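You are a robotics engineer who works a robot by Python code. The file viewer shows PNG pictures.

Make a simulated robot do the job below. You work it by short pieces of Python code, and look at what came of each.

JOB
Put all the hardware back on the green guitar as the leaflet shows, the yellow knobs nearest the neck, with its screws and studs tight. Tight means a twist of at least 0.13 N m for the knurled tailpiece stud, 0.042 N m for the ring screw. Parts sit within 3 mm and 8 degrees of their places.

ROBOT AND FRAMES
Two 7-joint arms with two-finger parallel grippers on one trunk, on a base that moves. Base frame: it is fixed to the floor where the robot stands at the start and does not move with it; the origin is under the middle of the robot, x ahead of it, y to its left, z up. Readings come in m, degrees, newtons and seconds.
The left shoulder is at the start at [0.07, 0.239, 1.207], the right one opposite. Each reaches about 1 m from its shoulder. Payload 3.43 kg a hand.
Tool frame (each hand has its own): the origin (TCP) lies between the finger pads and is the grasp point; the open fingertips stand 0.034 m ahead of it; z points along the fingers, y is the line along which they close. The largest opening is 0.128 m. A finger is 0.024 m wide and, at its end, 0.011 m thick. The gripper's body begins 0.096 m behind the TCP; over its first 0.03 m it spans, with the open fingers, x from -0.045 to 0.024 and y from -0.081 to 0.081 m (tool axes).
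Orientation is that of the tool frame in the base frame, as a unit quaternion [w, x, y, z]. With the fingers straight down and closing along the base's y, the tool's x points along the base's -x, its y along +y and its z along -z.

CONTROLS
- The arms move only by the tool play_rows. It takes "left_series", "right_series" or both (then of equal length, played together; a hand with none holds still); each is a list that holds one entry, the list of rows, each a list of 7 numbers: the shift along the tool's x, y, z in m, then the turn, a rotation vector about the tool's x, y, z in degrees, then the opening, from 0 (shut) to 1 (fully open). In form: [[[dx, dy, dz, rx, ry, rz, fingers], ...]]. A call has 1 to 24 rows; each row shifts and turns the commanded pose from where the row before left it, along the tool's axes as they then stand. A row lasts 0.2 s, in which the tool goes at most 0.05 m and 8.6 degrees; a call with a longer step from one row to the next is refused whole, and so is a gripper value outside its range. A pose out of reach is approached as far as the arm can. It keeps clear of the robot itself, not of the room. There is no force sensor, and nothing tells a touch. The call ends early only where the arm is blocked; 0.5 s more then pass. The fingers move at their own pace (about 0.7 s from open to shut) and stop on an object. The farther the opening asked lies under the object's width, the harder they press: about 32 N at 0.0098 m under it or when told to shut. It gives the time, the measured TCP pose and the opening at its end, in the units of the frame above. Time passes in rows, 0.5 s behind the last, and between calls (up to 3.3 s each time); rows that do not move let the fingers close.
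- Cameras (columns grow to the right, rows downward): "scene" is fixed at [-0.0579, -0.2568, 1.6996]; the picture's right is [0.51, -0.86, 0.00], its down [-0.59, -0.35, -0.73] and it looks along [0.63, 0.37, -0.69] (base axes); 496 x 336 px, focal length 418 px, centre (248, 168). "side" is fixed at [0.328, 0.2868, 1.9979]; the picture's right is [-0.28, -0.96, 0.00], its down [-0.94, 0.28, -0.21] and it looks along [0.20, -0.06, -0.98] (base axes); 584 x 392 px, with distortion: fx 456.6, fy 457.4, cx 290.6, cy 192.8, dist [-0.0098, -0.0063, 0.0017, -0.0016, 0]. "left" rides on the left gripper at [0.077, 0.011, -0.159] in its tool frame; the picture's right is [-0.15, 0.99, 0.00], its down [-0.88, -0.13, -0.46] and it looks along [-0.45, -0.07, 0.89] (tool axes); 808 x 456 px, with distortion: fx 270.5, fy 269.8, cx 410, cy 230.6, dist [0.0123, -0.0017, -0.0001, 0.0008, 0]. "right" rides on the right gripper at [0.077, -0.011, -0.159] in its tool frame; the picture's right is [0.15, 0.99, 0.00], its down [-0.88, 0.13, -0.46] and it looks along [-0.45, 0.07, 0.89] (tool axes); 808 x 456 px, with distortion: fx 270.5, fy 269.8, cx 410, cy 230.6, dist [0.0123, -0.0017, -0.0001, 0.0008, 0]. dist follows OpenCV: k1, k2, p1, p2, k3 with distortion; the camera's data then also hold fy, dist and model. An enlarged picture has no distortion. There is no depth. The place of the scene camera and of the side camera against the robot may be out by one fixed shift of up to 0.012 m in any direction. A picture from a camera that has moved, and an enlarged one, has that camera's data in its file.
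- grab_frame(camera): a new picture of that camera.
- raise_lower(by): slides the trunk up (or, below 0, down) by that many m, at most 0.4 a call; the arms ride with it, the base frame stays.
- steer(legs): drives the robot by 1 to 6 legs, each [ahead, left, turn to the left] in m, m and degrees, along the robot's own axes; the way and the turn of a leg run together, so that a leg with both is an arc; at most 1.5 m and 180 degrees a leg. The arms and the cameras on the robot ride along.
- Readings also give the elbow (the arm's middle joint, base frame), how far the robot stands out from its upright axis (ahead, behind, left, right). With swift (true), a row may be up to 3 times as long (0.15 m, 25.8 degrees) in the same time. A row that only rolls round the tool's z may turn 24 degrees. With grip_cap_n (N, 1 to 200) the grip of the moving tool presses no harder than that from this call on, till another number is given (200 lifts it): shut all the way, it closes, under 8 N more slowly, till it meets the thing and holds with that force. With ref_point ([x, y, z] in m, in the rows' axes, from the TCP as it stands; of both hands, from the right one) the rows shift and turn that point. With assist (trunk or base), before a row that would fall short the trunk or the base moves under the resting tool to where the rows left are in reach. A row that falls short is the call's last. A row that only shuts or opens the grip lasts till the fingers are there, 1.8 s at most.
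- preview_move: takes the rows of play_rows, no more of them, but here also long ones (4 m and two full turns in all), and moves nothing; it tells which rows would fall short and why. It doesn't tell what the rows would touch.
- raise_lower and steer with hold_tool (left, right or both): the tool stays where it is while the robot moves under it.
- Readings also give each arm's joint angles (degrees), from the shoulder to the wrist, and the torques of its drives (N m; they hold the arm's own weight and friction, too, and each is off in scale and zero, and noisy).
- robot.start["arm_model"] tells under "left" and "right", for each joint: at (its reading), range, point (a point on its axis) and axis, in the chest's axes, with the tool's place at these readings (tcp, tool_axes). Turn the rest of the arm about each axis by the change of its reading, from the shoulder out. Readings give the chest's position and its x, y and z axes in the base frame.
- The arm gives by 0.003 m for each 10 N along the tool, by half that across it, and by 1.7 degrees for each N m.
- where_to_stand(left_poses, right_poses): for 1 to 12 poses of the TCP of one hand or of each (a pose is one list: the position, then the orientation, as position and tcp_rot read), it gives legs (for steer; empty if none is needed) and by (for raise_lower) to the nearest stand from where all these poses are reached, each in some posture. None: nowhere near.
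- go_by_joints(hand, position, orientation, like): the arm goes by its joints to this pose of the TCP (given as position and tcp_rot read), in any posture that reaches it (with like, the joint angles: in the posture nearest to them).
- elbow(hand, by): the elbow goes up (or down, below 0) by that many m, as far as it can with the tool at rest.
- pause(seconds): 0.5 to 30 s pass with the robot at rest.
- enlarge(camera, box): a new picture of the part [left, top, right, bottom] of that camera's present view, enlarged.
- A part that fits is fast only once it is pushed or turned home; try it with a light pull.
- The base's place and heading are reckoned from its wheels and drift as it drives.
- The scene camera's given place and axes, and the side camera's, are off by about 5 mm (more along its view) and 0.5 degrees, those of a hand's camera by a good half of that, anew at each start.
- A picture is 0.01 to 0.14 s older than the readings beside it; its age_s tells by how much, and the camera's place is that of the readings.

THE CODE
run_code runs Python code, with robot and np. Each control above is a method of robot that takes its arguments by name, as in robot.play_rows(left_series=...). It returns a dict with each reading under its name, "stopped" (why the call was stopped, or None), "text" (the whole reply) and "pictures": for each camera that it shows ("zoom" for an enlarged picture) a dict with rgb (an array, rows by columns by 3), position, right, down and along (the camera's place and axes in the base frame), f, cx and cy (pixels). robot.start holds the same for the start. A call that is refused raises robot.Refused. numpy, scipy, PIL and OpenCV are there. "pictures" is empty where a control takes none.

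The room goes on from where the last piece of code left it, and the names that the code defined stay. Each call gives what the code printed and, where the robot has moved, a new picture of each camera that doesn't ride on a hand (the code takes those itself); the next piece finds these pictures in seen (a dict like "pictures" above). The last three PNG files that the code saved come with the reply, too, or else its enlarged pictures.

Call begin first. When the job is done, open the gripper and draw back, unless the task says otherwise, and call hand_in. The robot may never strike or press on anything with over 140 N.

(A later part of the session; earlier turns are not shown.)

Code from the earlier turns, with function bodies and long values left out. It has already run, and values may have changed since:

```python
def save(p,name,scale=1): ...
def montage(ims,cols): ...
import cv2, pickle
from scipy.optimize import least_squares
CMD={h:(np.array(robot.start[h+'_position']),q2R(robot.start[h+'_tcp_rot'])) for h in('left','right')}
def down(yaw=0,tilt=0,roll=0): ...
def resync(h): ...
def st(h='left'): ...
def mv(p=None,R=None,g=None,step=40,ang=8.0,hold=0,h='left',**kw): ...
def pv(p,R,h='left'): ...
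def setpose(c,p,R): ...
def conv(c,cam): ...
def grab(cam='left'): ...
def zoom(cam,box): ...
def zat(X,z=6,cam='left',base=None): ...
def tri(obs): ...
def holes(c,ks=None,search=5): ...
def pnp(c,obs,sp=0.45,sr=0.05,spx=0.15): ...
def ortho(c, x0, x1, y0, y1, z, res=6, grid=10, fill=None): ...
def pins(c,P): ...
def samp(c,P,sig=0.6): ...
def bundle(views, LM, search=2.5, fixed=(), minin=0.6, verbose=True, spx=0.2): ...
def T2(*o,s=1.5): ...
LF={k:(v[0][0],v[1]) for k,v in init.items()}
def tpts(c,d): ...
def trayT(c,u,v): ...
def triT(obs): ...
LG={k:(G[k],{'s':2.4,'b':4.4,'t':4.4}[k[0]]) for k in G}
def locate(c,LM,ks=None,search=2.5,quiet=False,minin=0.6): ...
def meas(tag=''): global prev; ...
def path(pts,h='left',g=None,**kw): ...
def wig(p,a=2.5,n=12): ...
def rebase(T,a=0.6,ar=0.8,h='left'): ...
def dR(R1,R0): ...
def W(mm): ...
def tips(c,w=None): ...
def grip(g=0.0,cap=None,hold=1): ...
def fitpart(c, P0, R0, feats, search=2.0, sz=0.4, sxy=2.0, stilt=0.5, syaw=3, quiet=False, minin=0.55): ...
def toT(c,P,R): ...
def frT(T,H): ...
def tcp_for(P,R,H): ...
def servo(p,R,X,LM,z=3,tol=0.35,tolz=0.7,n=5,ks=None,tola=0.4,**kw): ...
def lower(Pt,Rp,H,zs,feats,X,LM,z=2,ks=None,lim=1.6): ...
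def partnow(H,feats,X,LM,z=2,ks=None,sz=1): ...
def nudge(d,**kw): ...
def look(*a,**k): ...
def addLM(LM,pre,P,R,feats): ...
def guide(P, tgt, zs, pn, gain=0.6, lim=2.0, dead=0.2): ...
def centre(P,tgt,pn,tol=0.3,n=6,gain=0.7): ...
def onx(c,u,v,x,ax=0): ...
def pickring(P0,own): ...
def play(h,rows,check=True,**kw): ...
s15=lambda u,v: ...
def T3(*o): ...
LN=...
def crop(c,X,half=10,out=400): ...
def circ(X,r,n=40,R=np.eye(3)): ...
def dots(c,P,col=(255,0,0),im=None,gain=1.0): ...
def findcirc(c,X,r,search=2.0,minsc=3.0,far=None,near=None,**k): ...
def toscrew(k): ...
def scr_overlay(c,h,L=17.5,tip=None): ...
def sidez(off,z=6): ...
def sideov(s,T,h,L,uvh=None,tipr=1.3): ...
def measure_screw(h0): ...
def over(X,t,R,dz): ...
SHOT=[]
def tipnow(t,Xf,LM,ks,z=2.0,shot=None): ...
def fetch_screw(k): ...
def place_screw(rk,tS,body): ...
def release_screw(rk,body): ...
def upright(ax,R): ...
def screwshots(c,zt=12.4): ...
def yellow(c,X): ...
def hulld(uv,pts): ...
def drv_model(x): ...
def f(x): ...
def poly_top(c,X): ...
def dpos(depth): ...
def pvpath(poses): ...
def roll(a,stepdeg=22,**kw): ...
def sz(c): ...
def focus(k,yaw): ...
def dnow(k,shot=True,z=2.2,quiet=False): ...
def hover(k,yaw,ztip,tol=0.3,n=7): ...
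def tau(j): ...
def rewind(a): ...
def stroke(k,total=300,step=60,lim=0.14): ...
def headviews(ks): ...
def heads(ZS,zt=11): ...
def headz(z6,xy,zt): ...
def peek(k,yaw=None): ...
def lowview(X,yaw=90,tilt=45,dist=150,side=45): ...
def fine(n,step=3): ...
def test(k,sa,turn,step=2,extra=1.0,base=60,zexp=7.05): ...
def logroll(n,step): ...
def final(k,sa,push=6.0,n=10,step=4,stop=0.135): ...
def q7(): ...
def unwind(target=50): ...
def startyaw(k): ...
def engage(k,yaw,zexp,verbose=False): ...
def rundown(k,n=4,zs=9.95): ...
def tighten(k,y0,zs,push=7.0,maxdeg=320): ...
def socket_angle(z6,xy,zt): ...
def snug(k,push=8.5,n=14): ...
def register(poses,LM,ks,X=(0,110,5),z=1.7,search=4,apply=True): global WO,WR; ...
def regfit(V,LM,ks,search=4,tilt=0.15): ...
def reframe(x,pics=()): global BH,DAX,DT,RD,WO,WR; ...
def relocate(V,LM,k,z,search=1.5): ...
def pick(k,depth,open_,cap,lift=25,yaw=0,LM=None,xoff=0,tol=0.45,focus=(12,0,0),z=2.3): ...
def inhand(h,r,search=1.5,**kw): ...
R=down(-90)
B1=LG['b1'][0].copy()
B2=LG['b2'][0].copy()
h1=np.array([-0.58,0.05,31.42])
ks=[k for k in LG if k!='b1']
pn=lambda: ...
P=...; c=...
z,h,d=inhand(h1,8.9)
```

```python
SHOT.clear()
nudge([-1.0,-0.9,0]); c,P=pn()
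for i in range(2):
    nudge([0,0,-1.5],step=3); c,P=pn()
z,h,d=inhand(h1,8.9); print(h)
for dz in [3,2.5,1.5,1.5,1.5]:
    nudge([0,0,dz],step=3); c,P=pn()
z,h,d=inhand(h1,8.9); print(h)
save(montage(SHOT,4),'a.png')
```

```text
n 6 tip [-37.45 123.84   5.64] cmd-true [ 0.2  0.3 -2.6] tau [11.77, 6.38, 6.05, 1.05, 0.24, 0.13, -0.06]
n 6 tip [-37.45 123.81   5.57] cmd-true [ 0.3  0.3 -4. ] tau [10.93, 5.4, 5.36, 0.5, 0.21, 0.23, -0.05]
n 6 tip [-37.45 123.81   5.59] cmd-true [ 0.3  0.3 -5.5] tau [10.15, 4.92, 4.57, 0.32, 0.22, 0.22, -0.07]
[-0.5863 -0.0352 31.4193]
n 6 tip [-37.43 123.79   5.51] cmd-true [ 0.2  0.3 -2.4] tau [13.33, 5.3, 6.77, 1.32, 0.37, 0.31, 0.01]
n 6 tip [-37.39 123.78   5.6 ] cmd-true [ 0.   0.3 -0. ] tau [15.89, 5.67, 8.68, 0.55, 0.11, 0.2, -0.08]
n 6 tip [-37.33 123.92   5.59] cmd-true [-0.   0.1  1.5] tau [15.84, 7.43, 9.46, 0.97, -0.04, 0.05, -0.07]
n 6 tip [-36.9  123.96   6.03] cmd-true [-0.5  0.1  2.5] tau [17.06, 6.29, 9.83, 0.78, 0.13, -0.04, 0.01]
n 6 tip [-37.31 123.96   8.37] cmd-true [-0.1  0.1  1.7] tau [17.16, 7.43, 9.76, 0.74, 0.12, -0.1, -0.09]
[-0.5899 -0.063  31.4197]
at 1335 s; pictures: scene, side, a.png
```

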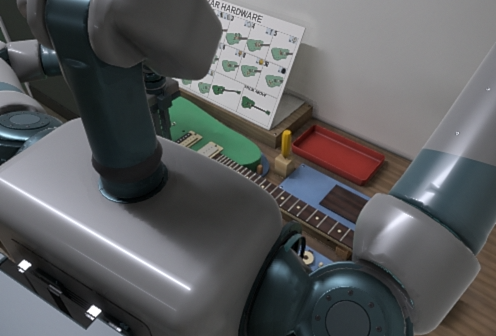

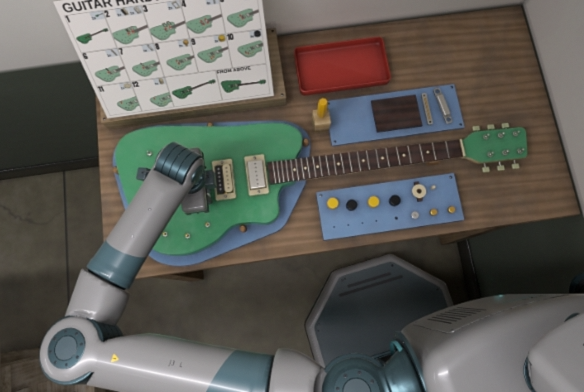

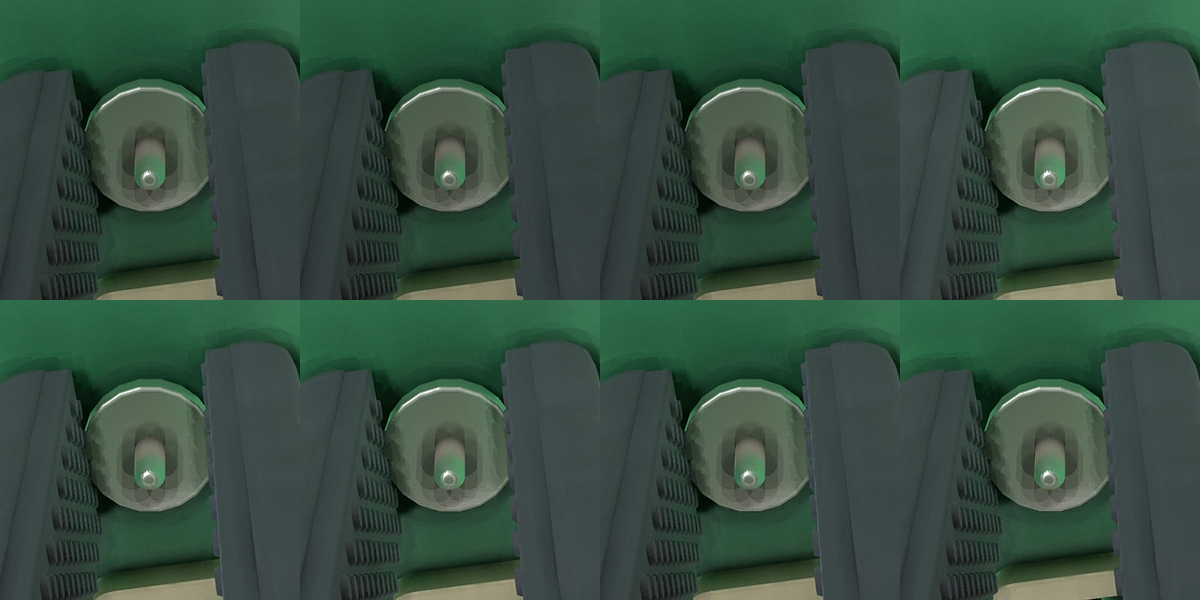

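```python
SHOT.clear()
roll(-22,11,hold=1); c,P=pn()
nudge([0,0,-6.0],step=2); c,P=pn()
roll(22,6,hold=1); c,P=pn()
roll(22,6,hold=1); c,P=pn()
for dz in [3,2,1.5]:
    nudge([0,0,dz],step=3); c,P=pn()
z,h,d=inhand(h1,8.9); print(h)
save(montage(SHOT,4),'a.png')
```

```text
n 6 tip [-37.17 123.81   8.82] cmd-true [0.  0.3 1.2] tau [16.33, 6.49, 9.74, 0.84, 0.13, -0.04, -0.01]
n 6 tip [-37.29 123.63   5.62] cmd-true [ 0.2  0.4 -1.5] tau [13.52, 8.3, 7.54, 0.23, -0.14, -0.3, -0.09]
n 6 tip [-37.3  123.93   5.6 ] cmd-true [-0.1 -0.1 -1.5] tau [14.11, 7.59, 8.0, 0.6, -0.22, -0.07, -0.06]
n 7 tip [-37.2  124.17   5.66] cmd-true [-0.5 -0.1 -1.6] tau [14.91, 6.81, 7.56, 0.86, -0.22, -0.07, -0.09]
n 7 tip [-37.64 123.98   5.95] cmd-true [-0.   0.2  1.1] tau [16.86, 7.67, 9.77, 1.33, 0.11, -0.13, 0.0]
n 7 tip [-37.58 124.07   7.73] cmd-true [-0.1  0.1  1.3] tau [17.04, 7.52, 9.7, 0.6, 0.09, -0.3, -0.08]
n 7 tip [-37.75 123.91   9.39] cmd-true [0.1 0.2 1.2] tau [16.69, 8.01, 9.36, 1.39, 0.24, -0.28, -0.01]
[-0.4976  0.0503 31.4202]
at 1341 s; pictures: scene, side, a.png
```

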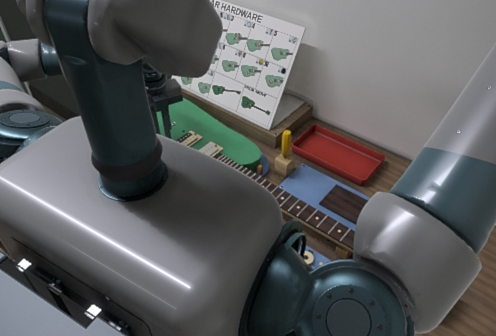

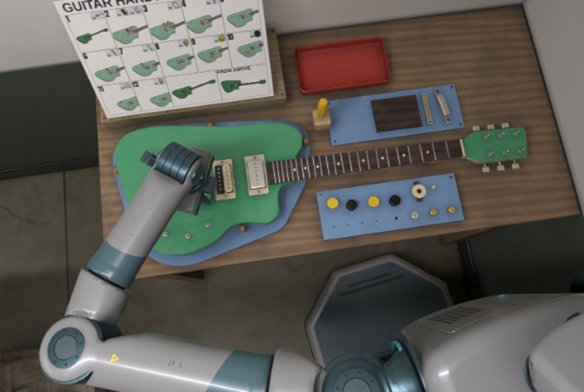

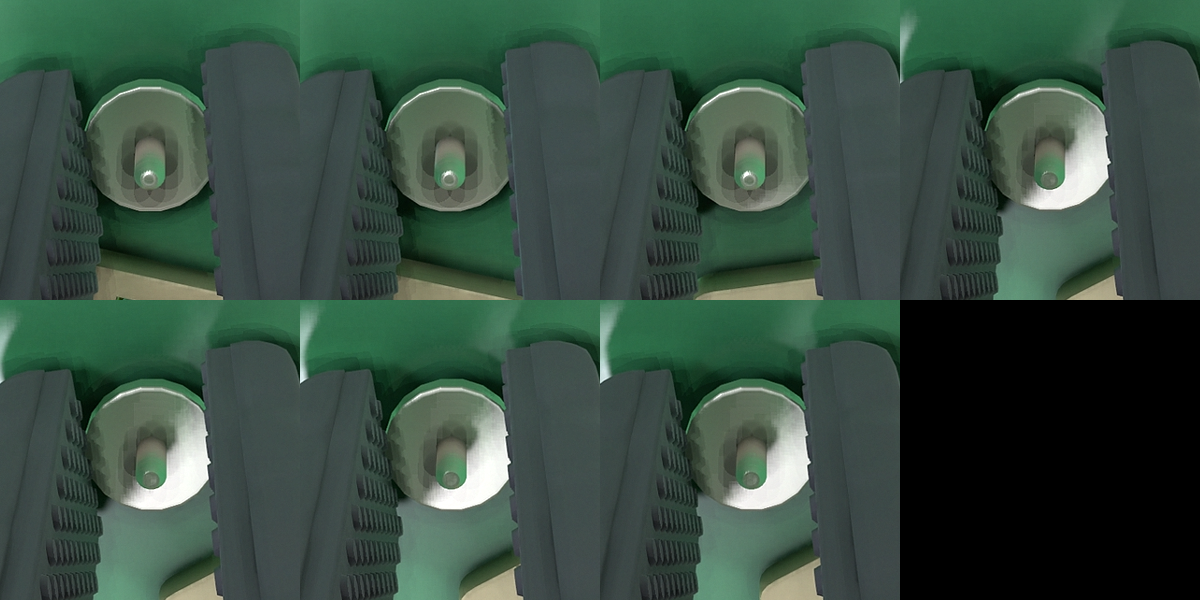

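```python
SHOT.clear()
roll(-22,11,hold=1); c,P=pn()
e=B1[:2]-P[:2]
nudge([*(e*0.6),-6.0],step=2); c,P=pn()
for i in range(3):
    nudge([0,0,-2.3],step=2); c,P=pn()
z,h,d=inhand(h1,8.9); print(h)
nudge([0,0,8.0],step=2); c,P=pn()
grip(W(28)); 
nudge([0,0,20],step=5); nudge([0,-12,20],step=10)
c=look(B1+[15,0,0],LG,2.0,ks); d=findcirc(c,B1+[0,0,5.6],8.9,2); print(d['C'],d['inl'])
z=zat(B1,6); setpose(z,*c['T']); 
a=zat(B1,6,'scene')
save(crop(z,B1+[0,0,5],22,500)['rgb'],'a.png'); save(crop(a,B1,40,500)['rgb'],'b.png')
```

```text
n 6 tip [-37.71 123.79   9.77] cmd-true [0.4 0.3 0.8] tau [15.71, 7.95, 9.26, 1.53, 0.46, -0.55, 0.0]
n 6 tip [-37.33 123.96   5.55] cmd-true [ 0.5  0.3 -1. ] tau [13.23, 7.65, 7.12, 1.3, 0.34, -0.29, 0.0]
n 6 tip [-37.29 123.98   5.49] cmd-true [ 0.4  0.2 -3.2] tau [12.38, 6.54, 6.34, -0.27, -0.22, -0.09, -0.08]
n 6 tip [-37.27 123.96   5.51] cmd-true [ 0.4  0.3 -5.5] tau [10.85, 4.9, 4.58, 0.33, 0.27, 0.44, 0.01]
n 6 tip [-37.36 123.89   4.79] cmd-true [ 0.5  0.4 -7.1] tau [10.02, 4.83, 3.61, 0.38, 0.12, 0.66, -0.01]
[-0.8402  0.0058 31.4191]
n 6 tip [-37.19 123.08   4.86] cmd-true [0.2 1.2 0.8] tau [16.02, 5.55, 9.53, 0.74, 0.16, 0.17, -0.07]
w 28.2
loc ['b2', 't1', 't2', 'z0', 'z1', 'z2', 'z4', 'z5', 's2', 's3'] d [-0.47 -0.76 -1.16  0.05  0.08 -0.02] res 0.83
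[-36.9316 123.4225   5.6   ] 1.0
at 1350 s; pictures: scene, side, a.png, b.png
```

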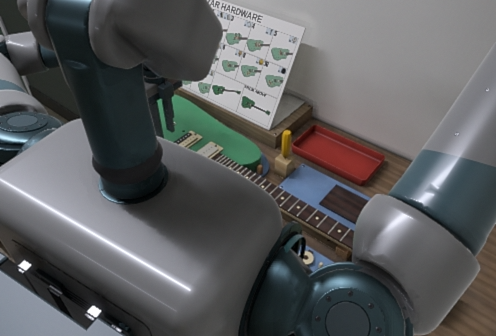

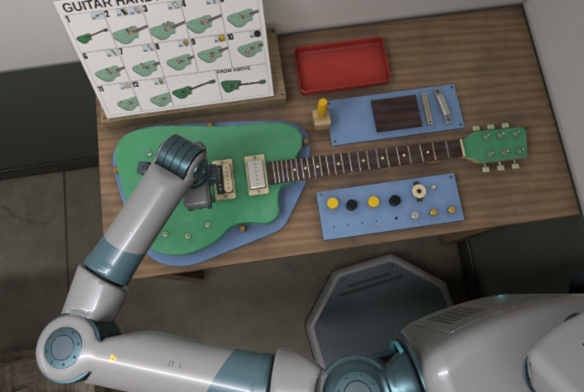

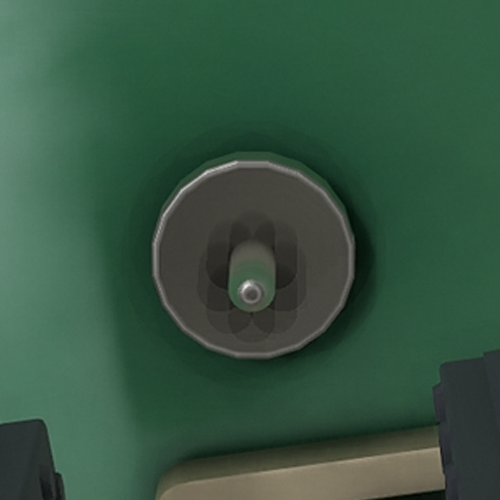

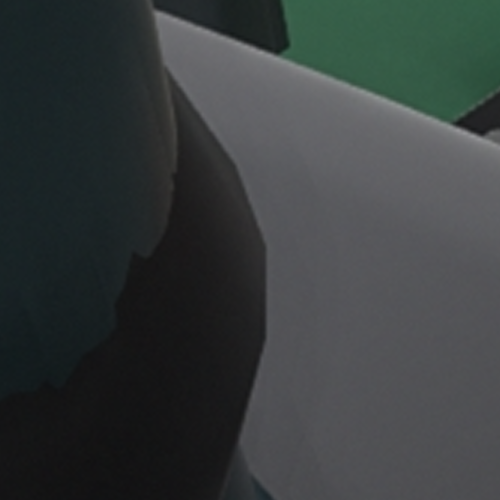

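```python
LG.pop('b1'); print(LN.keys(), LN['p2'])
mv([-37,110,140],down(-90),step=25); mv([-90,-100,140],down(0)); mv([-140,-360,110],down(0),hold=1)
h2=pick('p2',2.6,30,30)
z,h,d=inhand(h2,8.9); print(h)
save(crop(z,z['T'][0]+z['T'][1]@h2,25,500)['rgb'],'b.png'); st()
```

```text
dict_keys(['p2', 'u1', 'u2', 'y1', 'n1', 'y2', 'n2', 'wa', 'wao']) (array([-144.1182, -369.6404,  -27.309 ]), np.float64(8.913061456781353))
servo 5 [ 0.74  0.54 -1.97] [ 0.22 -0.03 -0.11]
servo 5 [-0.57 -0.38  0.42] [ 0.13  0.01 -0.09]
servo 5 [-0.77 -1.24  0.35] [ 0.13  0.   -0.13]
servo 5 [-1.05  0.83 -0.2 ] [ 0.14  0.04 -0.13]
servo 5 [-0.75 -0.1  -0.08] [ 0.2  -0.01 -0.09]
servo 5 [ 0.26 -0.39  0.29] [ 0.16 -0.01 -0.1 ]
servo 4 [-0.62  1.02 -0.12] [ 0.14 -0.01 -0.1 ]
servo 5 [-0.5   0.36  0.08] [ 0.14 -0.02 -0.11]
h [-0.61 -0.29 31.48] ['p2', 'y2', 'n2', 'wa', 'wao']
w 16.4
[-0.7193  0.1499 31.4853]
l pos [-144.2 -370.2   47.9] err [-0.1 -0.5 -0.2] [ 0.11  0.12 -0.18] w 16.4 q [ 77   5 -94 128  77 -94 114] tau [21.43, -1.49, 8.77, 1.49, 0.15, -0.02, -0.07]
at 1366 s; pictures: scene, side, b.png
```

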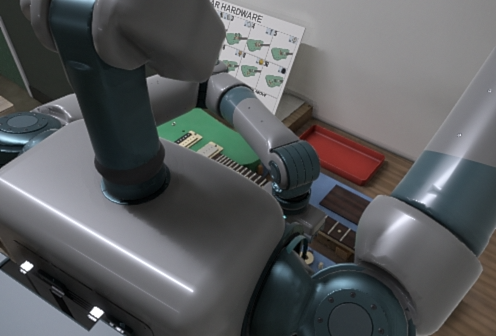

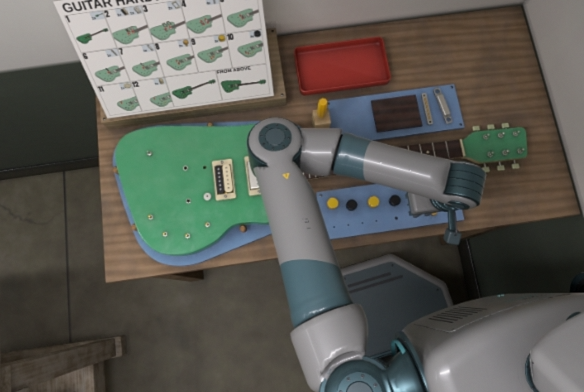

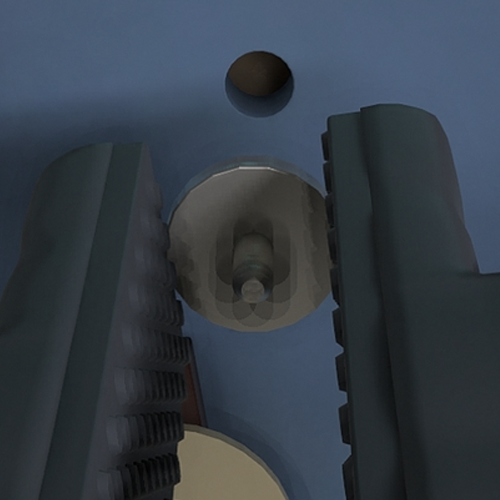

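```python
h2=h.copy()
mv([-140,-360,150],down(0),step=30); mv([-90,-100,150],down(0)); mv([0,100,140],down(-30)); R=down(-90); mv([37,124,100],R,hold=1)
c=servo(over(B2,h2,R,32),R,B2+[-15,0,0],LG,2.0,tol=0.8,n=3,step=15)
z,h,d=inhand(h2,8.9); print(h,c['nm']); h2=h.copy()
d=findcirc(c,B1+[0,0,5.6],8.9,2); print('post1',d['C'],d['inl'])
ks=[k for k in LG if k!='b2']; SHOT.clear()
c=servo(over(B2,h2,R,20.5),R,B2+[-15,0,0],LG,2.0,tol=0.3,tolz=0.8,n=5,ks=ks,step=5)
pn=lambda: tipnow(h2,B2+[-15,0,0],LG,ks,2.0,shot=(h2,20))
c,P=pn()
c,P=guide(P,B2,[18,16,14,12,10,8],pn,lim=1.8)
save(montage(SHOT,4),'a.png')
```

```text
servo 6 [ 0.88 -0.38 -0.55] [-0.07 -0.19 -0.04]
servo 6 [ 0.2  -0.36  0.81] [-0.09 -0.16 -0.03]
servo 6 [ 0.19 -0.3   0.98] [-0.09 -0.15 -0.03]
[-0.7519  0.0241 31.485 ] ['b2', 't1', 't2', 'z0', 'z1', 'z4']
post1 [-36.9996 123.3931   5.6   ] 1.0
servo 5 [-0.03 -0.42  1.44] [-0.04 -0.19 -0.02]
servo 5 [-0.13  0.2  -0.11] [-0.09 -0.18 -0.01]
n 5 tip [ 36.97 124.14  20.39] cmd-true [ 0.1 -0.2  0.1] tau [19.99, 4.59, 9.86, 0.77, -0.02, 0.14, -0.02]
n 5 tip [ 36.99 124.54  17.65] cmd-true [ 0.1 -0.6  0.5] tau [19.97, 4.61, 9.9, 0.63, 0.01, 0.11, -0.08]
n 5 tip [ 36.52 124.12  16.28] cmd-true [ 0.6 -0.5 -0.2] tau [19.73, 4.98, 9.68, 0.52, -0.01, 0.07, -0.02]
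n 5 tip [ 37.2  123.31  14.03] cmd-true [0.2 0.4 0.1] tau [19.94, 4.71, 9.78, 1.22, 0.05, 0.08, -0.01]
n 5 tip [ 36.86 124.31  12.58] cmd-true [ 0.5 -0.3 -0.5] tau [19.76, 6.07, 9.93, 1.01, 0.04, -0.01, -0.08]
n 5 tip [ 36.43 124.02  11.24] cmd-true [ 0.9 -0.2 -1.1] tau [19.56, 5.62, 9.79, 0.41, -0.01, -0.11, -0.07]
n 5 tip [ 36.74 124.38   9.05] cmd-true [ 1.  -0.6 -0.9] tau [19.6, 5.67, 9.58, 0.14, -0.37, -0.11, -0.05]
at 1382 s; pictures: scene, side, a.png
```

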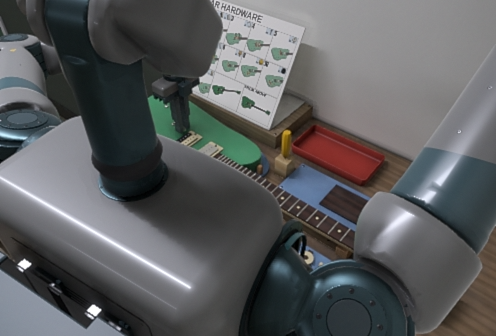

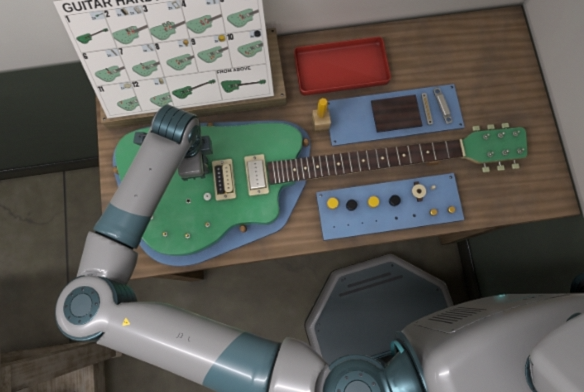

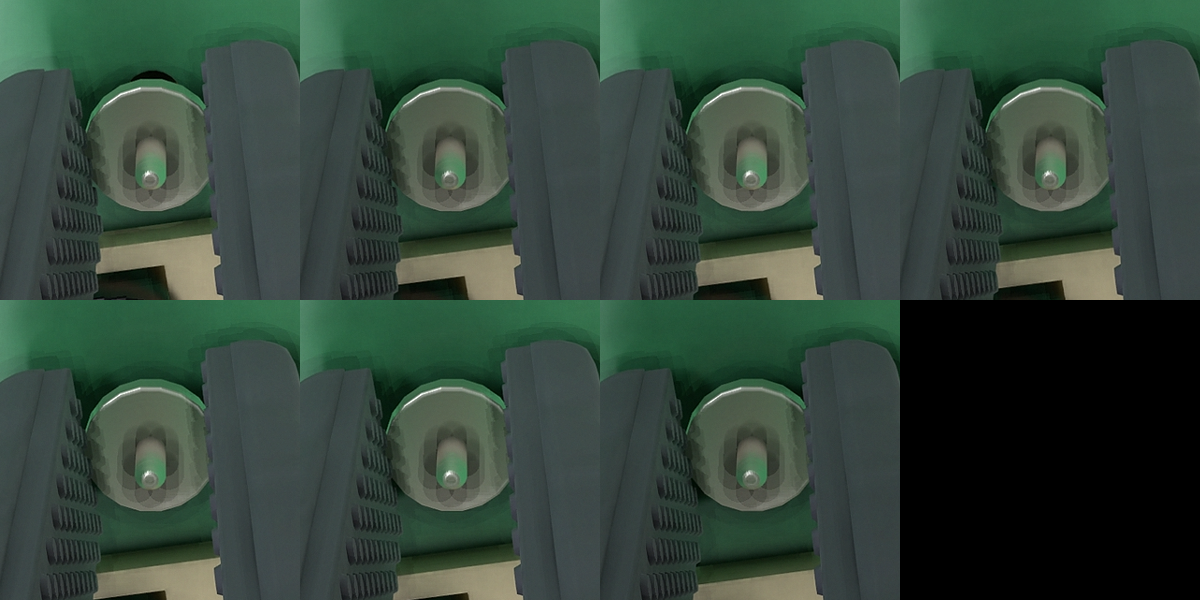

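```python
SHOT.clear()
for i in range(5):
    e=B2[:2]-P[:2]; e[np.abs(e)<0.2]=0
    nudge([*(e*0.4),-2.0],step=3); c,P=pn()
    if tau(2)<6.8: break
over_=P[2]-(CMD['left'][0][2]-h2[2]); print(over_)
nudge([0,0,over_-0.3],step=2); c,P=pn()
grip(W(28)); nudge([0,0,20],step=5); nudge([0,0,30],step=10)
LG.pop('b2')
V=[]
for p,yaw,X in [([0,140,85],-90,[0,135,0]),([-20,140,85],-30,[-10,140,0]),([-50,150,85],0,[-20,140,0]),([0,140,85],60,[0,140,0])]:
    mv(p,down(yaw),g=W(110),hold=2); c=look(np.array(X,float),LG,2.0); V.append(c)
save(montage([c['rgb'] for c in V],2),'a.png')
```

```text
n 5 tip [ 37.15 124.34   6.49] cmd-true [ 0.7 -0.6 -0.4] tau [19.8, 6.13, 9.86, 1.15, 0.02, 0.1, 0.0]
n 6 tip [ 37.   124.13   5.98] cmd-true [ 0.8 -0.5 -1.9] tau [19.18, 4.39, 8.98, 0.63, 0.01, 0.26, -0.04]
n 5 tip [ 37.14 124.11   5.98] cmd-true [ 0.7 -0.5 -3.9] tau [16.87, 3.61, 8.02, 0.43, -0.05, 0.65, -0.08]
n 5 tip [ 37.41 124.08   5.85] cmd-true [ 0.4 -0.4 -5.7] tau [15.24, 3.16, 6.86, 0.17, -0.15, 0.9, -0.07]
n 5 tip [ 37.42 124.06   5.75] cmd-true [ 0.2 -0.4 -7.6] tau [13.06, 2.36, 5.22, 0.09, -0.15, 1.15, -0.09]
7.6353437553640475
n 5 tip [ 37.62 123.6    5.78] cmd-true [ 0.   0.  -0.3] tau [19.08, 5.34, 9.45, 1.46, 0.19, 0.24, 0.01]
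w 28.4
loc ['t1', 't2', 'z0', 'z1', 'z2', 'z3', 'z4', 'z5'] d [-0.91 -0.34 -0.44  0.    0.02  0.04] res 0.24
loc ['t1', 't2', 'pm2', 'pm5', 'z0', 'z1', 'z2', 'z3', 'z4', 'z5', 's3', 's4'] d [-0.04 -0.06 -1.11 -0.02  0.03  0.02] res 0.78
loc ['t1', 't2', 'pm0', 'z0', 'z1', 'z2', 'z3', 'z4', 's3', 's4'] d [ 0.5   0.32 -0.53 -0.    0.02  0.  ] res 0.65
loc ['t1', 't2', 'z0', 'z1', 'z2', 'z3', 'z4', 'z5', 's2', 's3', 's4'] d [-0.68 -0.28  0.05 -0.07 -0.01 -0.01] res 0.38
at 1396 s; pictures: scene, side, a.png
```

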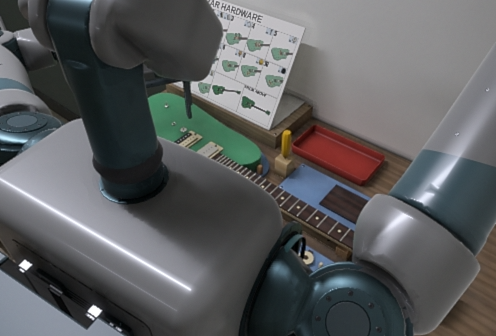

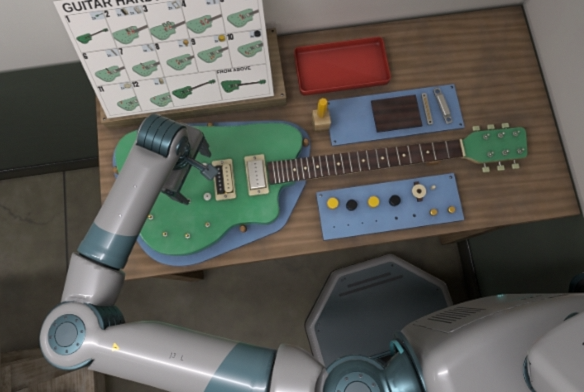

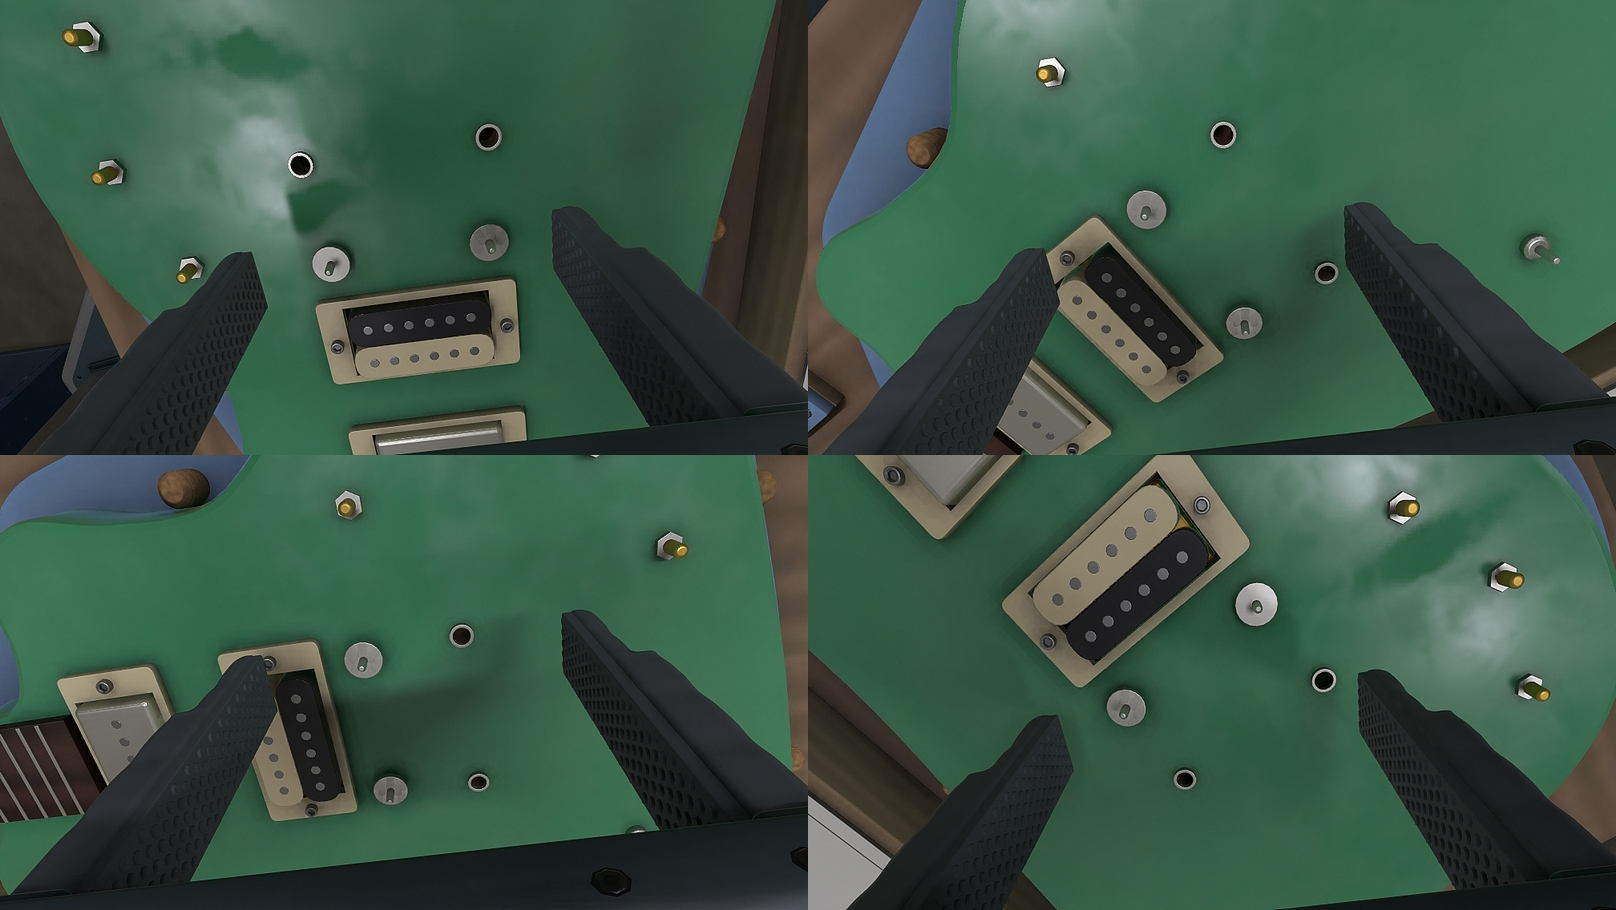

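```python
def tri_c(V,X,r,search=1.5,it=2,minin=0.6,**kw):
    X=np.array(X,float)
    for _ in range(it):
        ob=[]
        for c in V:
            try: d=findcirc(c,X,r,search,**kw)
            except Exception as e: d=None
            if d and d['inl']>minin: ob.append((c,d['uv'],d['r']))
        if len(ob)<2: print('few',len(ob)); return X
        s=least_squares(lambda x: np.concatenate([pins(c,x)-uv for c,uv,_ in ob]),X,loss='soft_l1',f_scale=0.3); X=s.x
    print('n',len(ob),X.round(2),'r',np.round([o[2] for o in ob],2),'res',np.abs(s.fun).max().round(2)); return X
Wl1=tri_c(V,[-37,123.6,5.7],8.9); Wl2=tri_c(V,[37,124,5.7],8.9)
ims=[]
for X in (Wl1,Wl2):
    for c in V:
        cc=crop(c,X+[0,0,3],13,300); im=cc['rgb'].copy()
        for dz in (0,10): 
            u=pins(cc,X+[0,0,dz]); cv2.circle(im,(int(round(u[0])),int(round(u[1]))),2,(255,0,0),-1)
        ims.append(im)
save(montage(ims,4),'a.png')
```

```text
n 4 [-36.91 123.51   5.74] r [8.79 8.88 8.92 8.82] res 0.07
n 4 [ 37.4  123.59   5.85] r [8.9  9.   9.   8.95] res 0.13
at 1396 s; pictures: a.png
```

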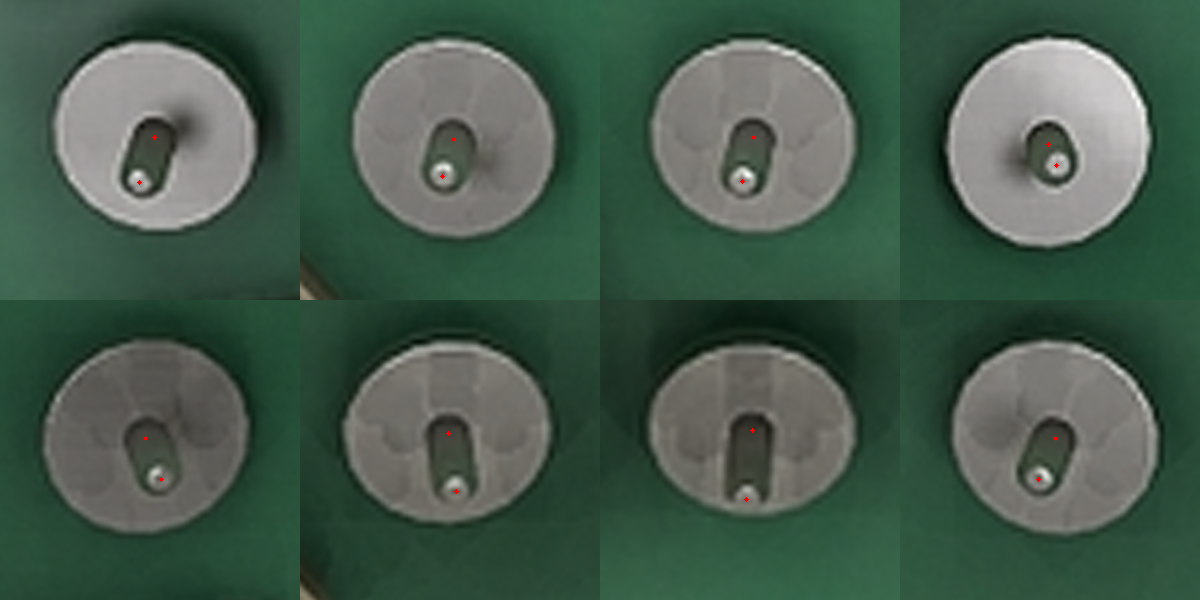

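```python
import glob,os
print(sorted(glob.glob('*.png'),key=os.path.getmtime)[:60])
K={'k1':[-104,130.5,15],'k2':[-124,180,15],'k3':[-112,231,15]}
mv([0,100,170],down(0),g=W(30)); mv([20,-200,190],down(0)); mv([100,-440,120],down(0),hold=1); st()
print(LF)
c=look(np.array([125,-480,-40.]),LF,3.0); save(c['rgb'],'a.png')
a=zoom('side',[55,0,275,125]); save(a['rgb'],'b.png',2)
```

```text
['c.png', 'b.png', 'a.png']
l pos [  93.2 -435.3  119.7] err [-6.8  4.7 -0.3] [ 0.03 -0.34  0.05] w 30.0 q [ 85  -4 -85  82  84 -94  77] tau [26.04, -0.27, 9.94, 1.07, 0.17, 0.0, -0.04]
{'br1': (array([  91.3705, -458.8755,  -39.1451]), np.float64(2.7421129724420403)), 'br2': (array([ 165.3048, -458.4108,  -39.1326]), np.float64(2.6901798368770584)), 'tp1': (array([  92.4826, -508.6591,  -42.2088]), np.float64(6.17874585102861)), 'tp2': (array([ 173.3998, -495.9231,  -42.1544]), np.float64(6.165498562616119))}
loc ['br1', 'br2', 'tp1'] d [ 0.12 -0.48  0.04 -0.02 -0.    0.02] res 0.09
at 1403 s; pictures: scene, side, a.png, b.png
```

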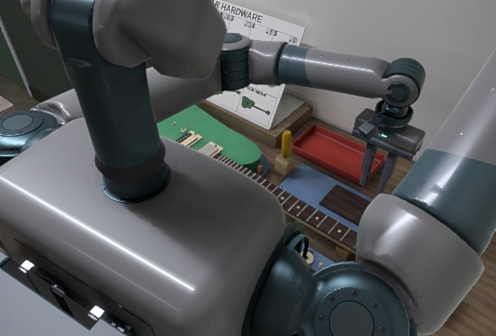

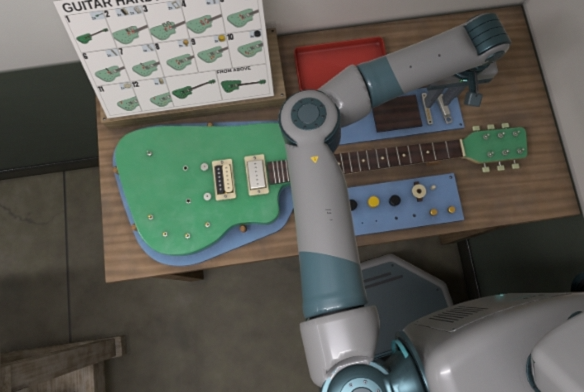

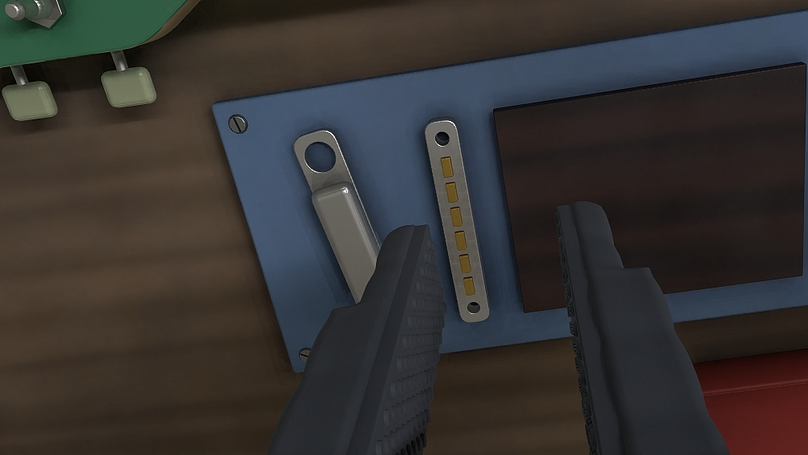

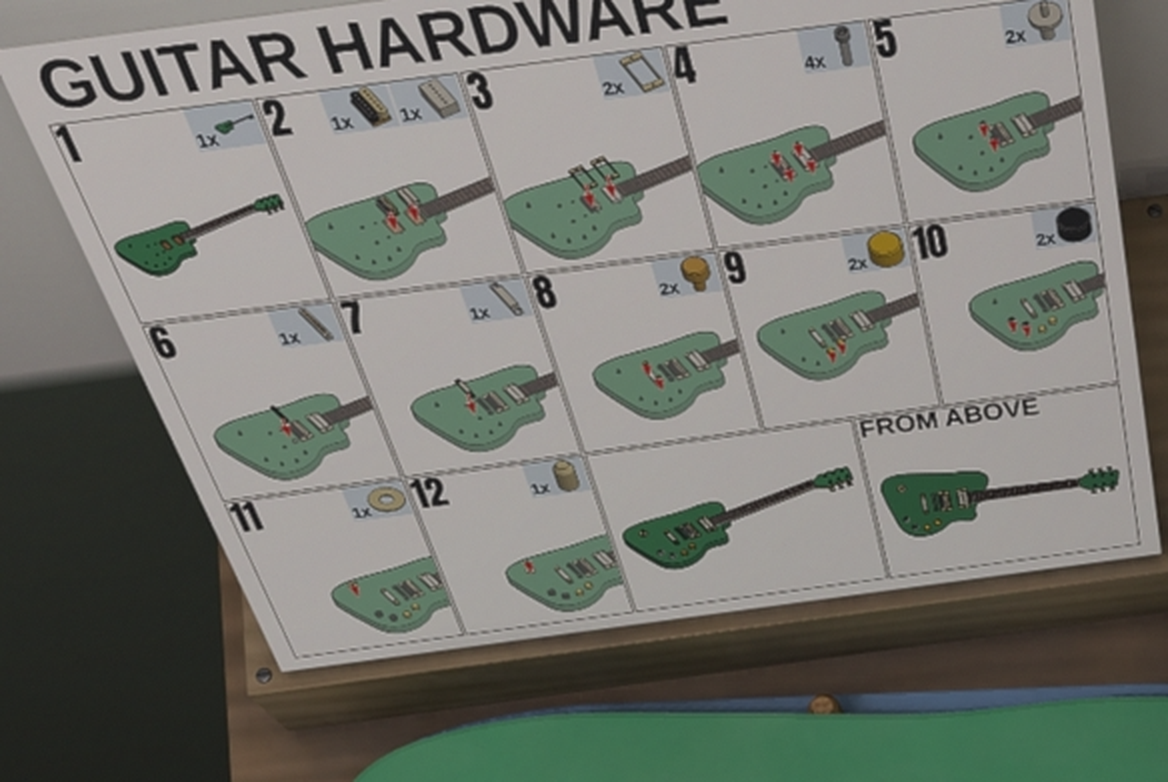

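```python
z=zat(np.array([128,-458.6,-39.]),6); setpose(z,*c['T']); save(z['rgb'],'b.png')
Pb=(LF['br1'][0]+LF['br2'][0])/2; d=LF['br2'][0]-LF['br1'][0]; yb=np.degrees(np.arctan2(d[1],d[0])); print(Pb,yb,np.linalg.norm(d))
R=down(yb); base=Pb-R@[0,0.13,0]
mv([base[0],base[1],Pb[2]+75],R,g=W(28),hold=1,step=20)
c=servo([base[0],base[1],Pb[2]+40],R,Pb+[0,-15,0],LF,2.3,tol=0.7,n=3,step=15); print(c['nm'])
c=servo([base[0],base[1],Pb[2]+34-5],R,Pb+[0,-15,0],LF,2.3,tol=0.45,tolz=0.5,n=6,step=5); print(c['nm'])
save(c['rgb'],'a.png'); st()
```

```text
[ 128.3377 -458.6432  -39.1388] 0.3601446980627023 73.93575517101533
servo 3 [-1.46  0.01 -0.43] [ 0.06 -0.05 -0.28]
servo 3 [-0.3  -0.55  0.28] [ 0.07 -0.04 -0.25]
['br1', 'br2', 'tp1']
servo 3 [ 0.94 -0.8   2.36] [ 0.1  -0.13 -0.25]
servo 3 [ 0.91 -0.78  2.31] [ 0.19 -0.17 -0.27]
servo 3 [ 0.77 -0.77  2.25] [ 0.33 -0.37 -0.28]
servo 3 [ 0.81 -0.69  2.25] [ 0.38 -0.38 -0.1 ]
servo 3 [ 0.91 -0.3   2.43] [ 0.03 -0.27 -0.02]
servo 3 [ 0.85 -0.22  2.42] [ 0.01 -0.37 -0.01]
['br1', 'br2', 'tp1']
l pos [ 129.1 -459.2   -7.6] err [ 0.7 -0.4  2.5] [ 0.03 -0.34  0.03] w 26.8 q [ 75 -10 -91  66  76 -85  68] tau [8.52, 1.12, -1.92, 0.73, 2.16, -2.26, 0.1]
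at 1410 s; pictures: scene, side, b.png, a.png
```

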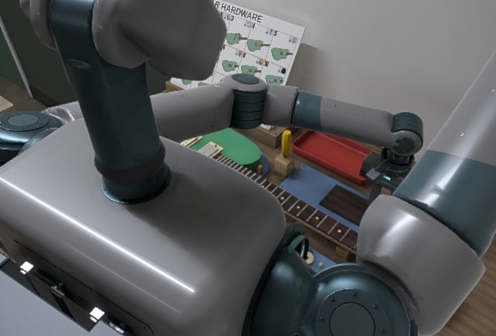

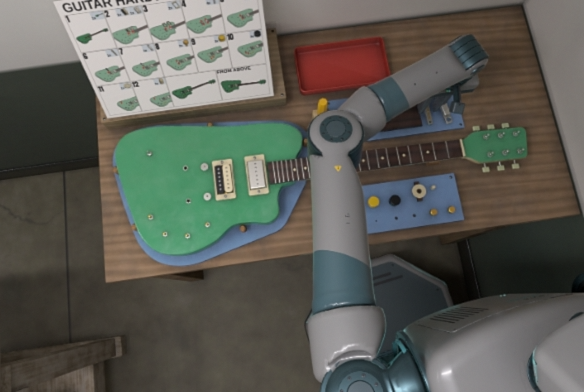

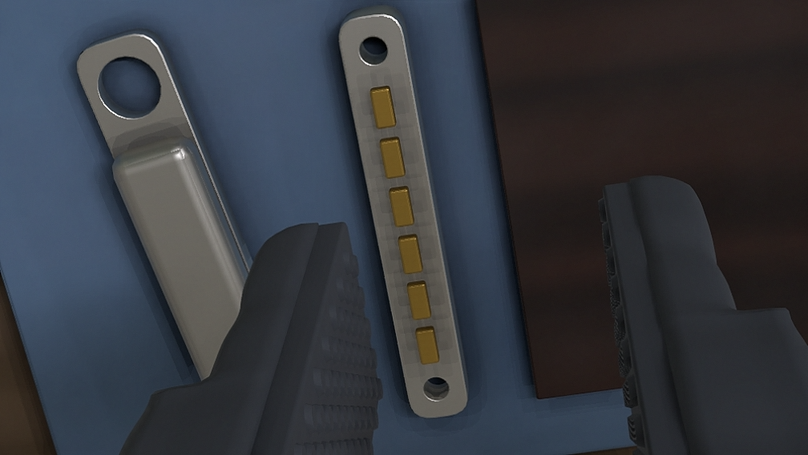

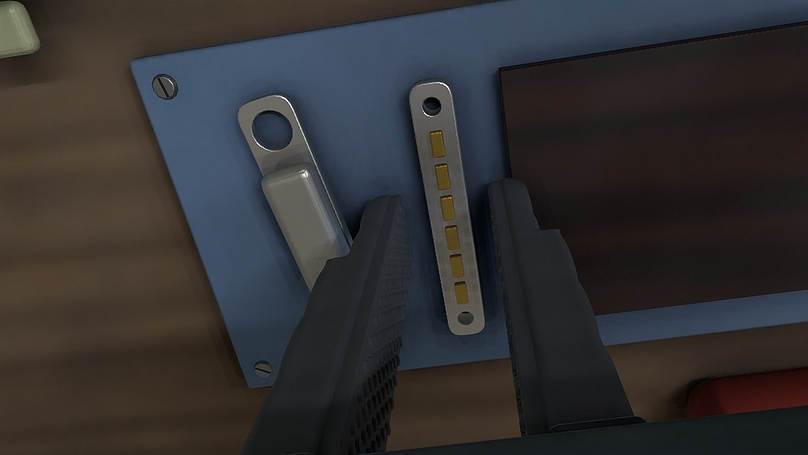

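```python
nudge([0,0,14],step=5); nudge([0,0,10],step=5); resync('left')
c=look(Pb+[0,0,0],LF,3.0); st()
def servo(p,R,X,LM,z=3,tol=0.35,tolz=0.7,n=5,ks=None,tola=0.4,guard=2.2,**kw):
    p=np.array(p,float); t0=tau(2)
    for i in range(n):
        mv(p,R,hold=1,**kw); c=look(X,LM,z,ks,quiet=True); e=c['T'][0]-p; er=dR(c['T'][1],R)
        print('servo',len(c['nm']),e.round(2),er.round(2),tau(2))
        if guard and t0-tau(2)>guard and e[2]>0.8: print('CONTACT'); raise RuntimeError('contact')
        if np.linalg.norm(e[:2])<tol and abs(e[2])<tolz and np.abs(er).max()<tola: break
        if i<n-1: rebase(c['T'],0.9 if np.linalg.norm(e)>1.5 else 0.6,0.7 if np.abs(er).max()>0.3 else 0)
    return c
o=ortho(c,75,185,-480,-430,-41.2,0.12,5); save(o,'a.png')
o=ortho(c,75,185,-480,-430,-39.15,0.12,5); save(o,'b.png')
```

```text
loc ['br1', 'br2', 'tp1'] d [-0.11  0.01 -0.51  0.    0.01 -0.03] res 0.07
l pos [ 125.  -456.2    4.9] err [0. 0. 0.] [0. 0. 0.] w 28.3 q [ 76  -9 -90  68  77 -86  68] tau [26.89, -3.39, 8.98, 1.76, 0.19, -0.07, -0.03]
at 1412 s; pictures: scene, side
```

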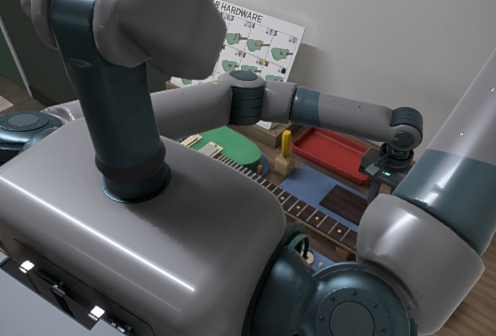

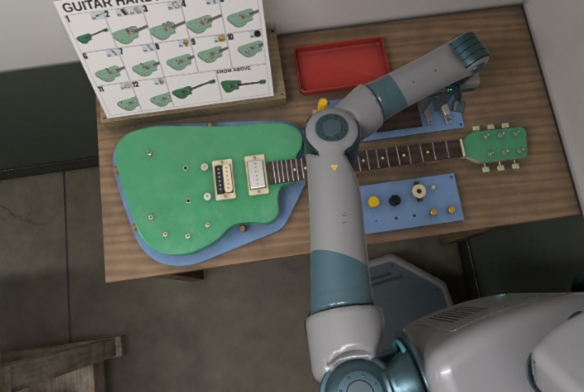

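```python
o=ortho(c,75,185,-485,-425,-41.2,8,5); o2=ortho(c,75,185,-485,-425,-39.15,8,5); save(np.hstack([o,o2]),'a.png')
```

```text
at 1412 s; pictures: a.png
```

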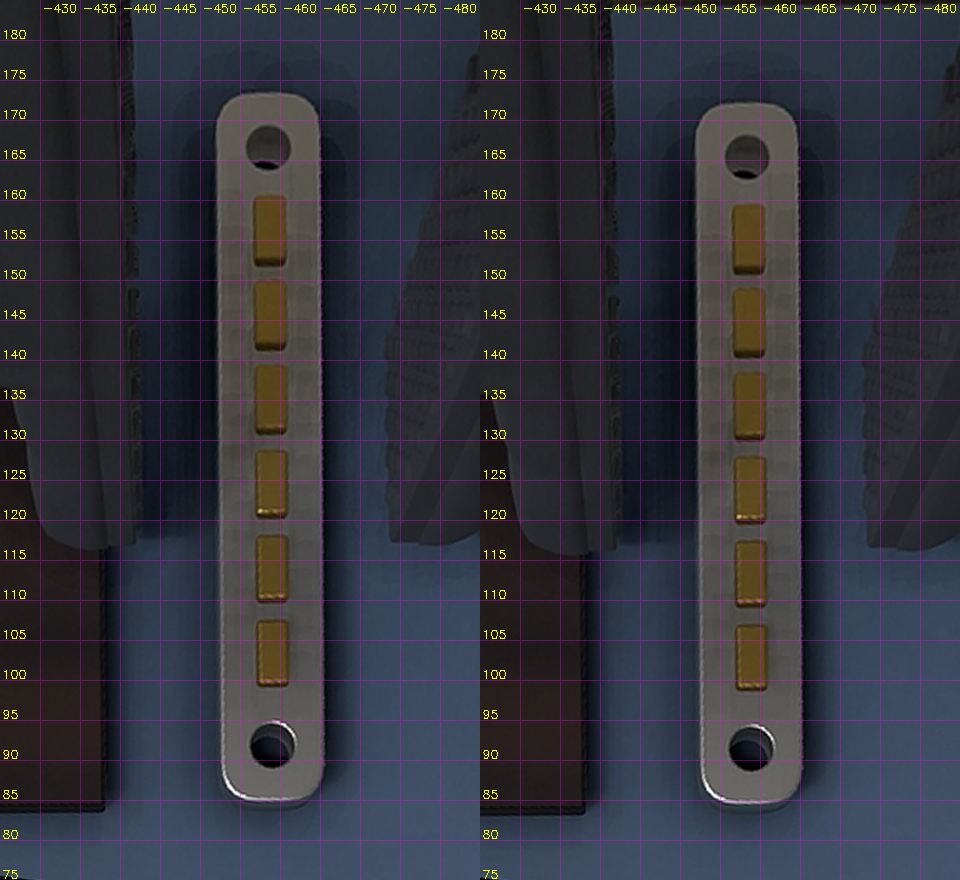

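```python
base=Pb-R@[0,0.13,0]+[0,-0.7,0]
grip(W(17.5))
c=servo([base[0],base[1],Pb[2]+39],R,Pb+[0,-15,0],LF,2.3,tol=0.5,n=4,step=10); print(c['nm'])
c=servo([base[0],base[1],Pb[2]+34-2],R,Pb+[0,-15,0],LF,2.3,tol=0.6,tolz=0.8,n=3,step=4); print(c['nm'])
c=servo([base[0],base[1],Pb[2]+34-5.3],R,Pb+[0,-15,0],LF,2.3,tol=0.9,tolz=0.7,n=3,step=3); print(c['nm'])
save(c['rgb'],'a.png'); st()
```

```text
w 17.5
servo 3 [ 0.09 -1.44 -0.2 ] [0.06 0.11 0.11] 8.25
servo 3 [-0.21 -0.55 -0.83] [0.12 0.13 0.11] 8.69
servo 3 [-0.3   0.58 -0.16] [0.03 0.1  0.11] 8.87
servo 3 [ 0.43  0.63 -1.2 ] [0.05 0.13 0.15] 8.43
['br1', 'br2', 'tp1']
servo 3 [ 0.04  0.63 -2.03] [0.1  0.13 0.14] 8.39
servo 3 [ 0.65  0.42 -0.45] [0.06 0.11 0.14] 8.7
servo 3 [-0.32  0.32  0.59] [0.08 0.12 0.12] 8.81
['br1', 'br2', 'tp1']
servo 3 [-0.62  0.3   0.8 ] [0.07 0.15 0.13] 8.42
servo 3 [-0.69  0.14  0.72] [0.07 0.14 0.11] 8.58
servo 3 [-0.01  0.11  0.53] [0.07 0.14 0.13] 8.51
['br1', 'br2', 'tp1']
l pos [ 128.4 -459.4  -10.4] err [0.1 0.1 0. ] [0.11 0.12 0.14] w 17.5 q [ 75 -10 -90  65  76 -86  68] tau [25.86, -3.71, 8.51, 1.32, 0.13, 0.07, -0.08]
at 1418 s; pictures: scene, side, a.png
```

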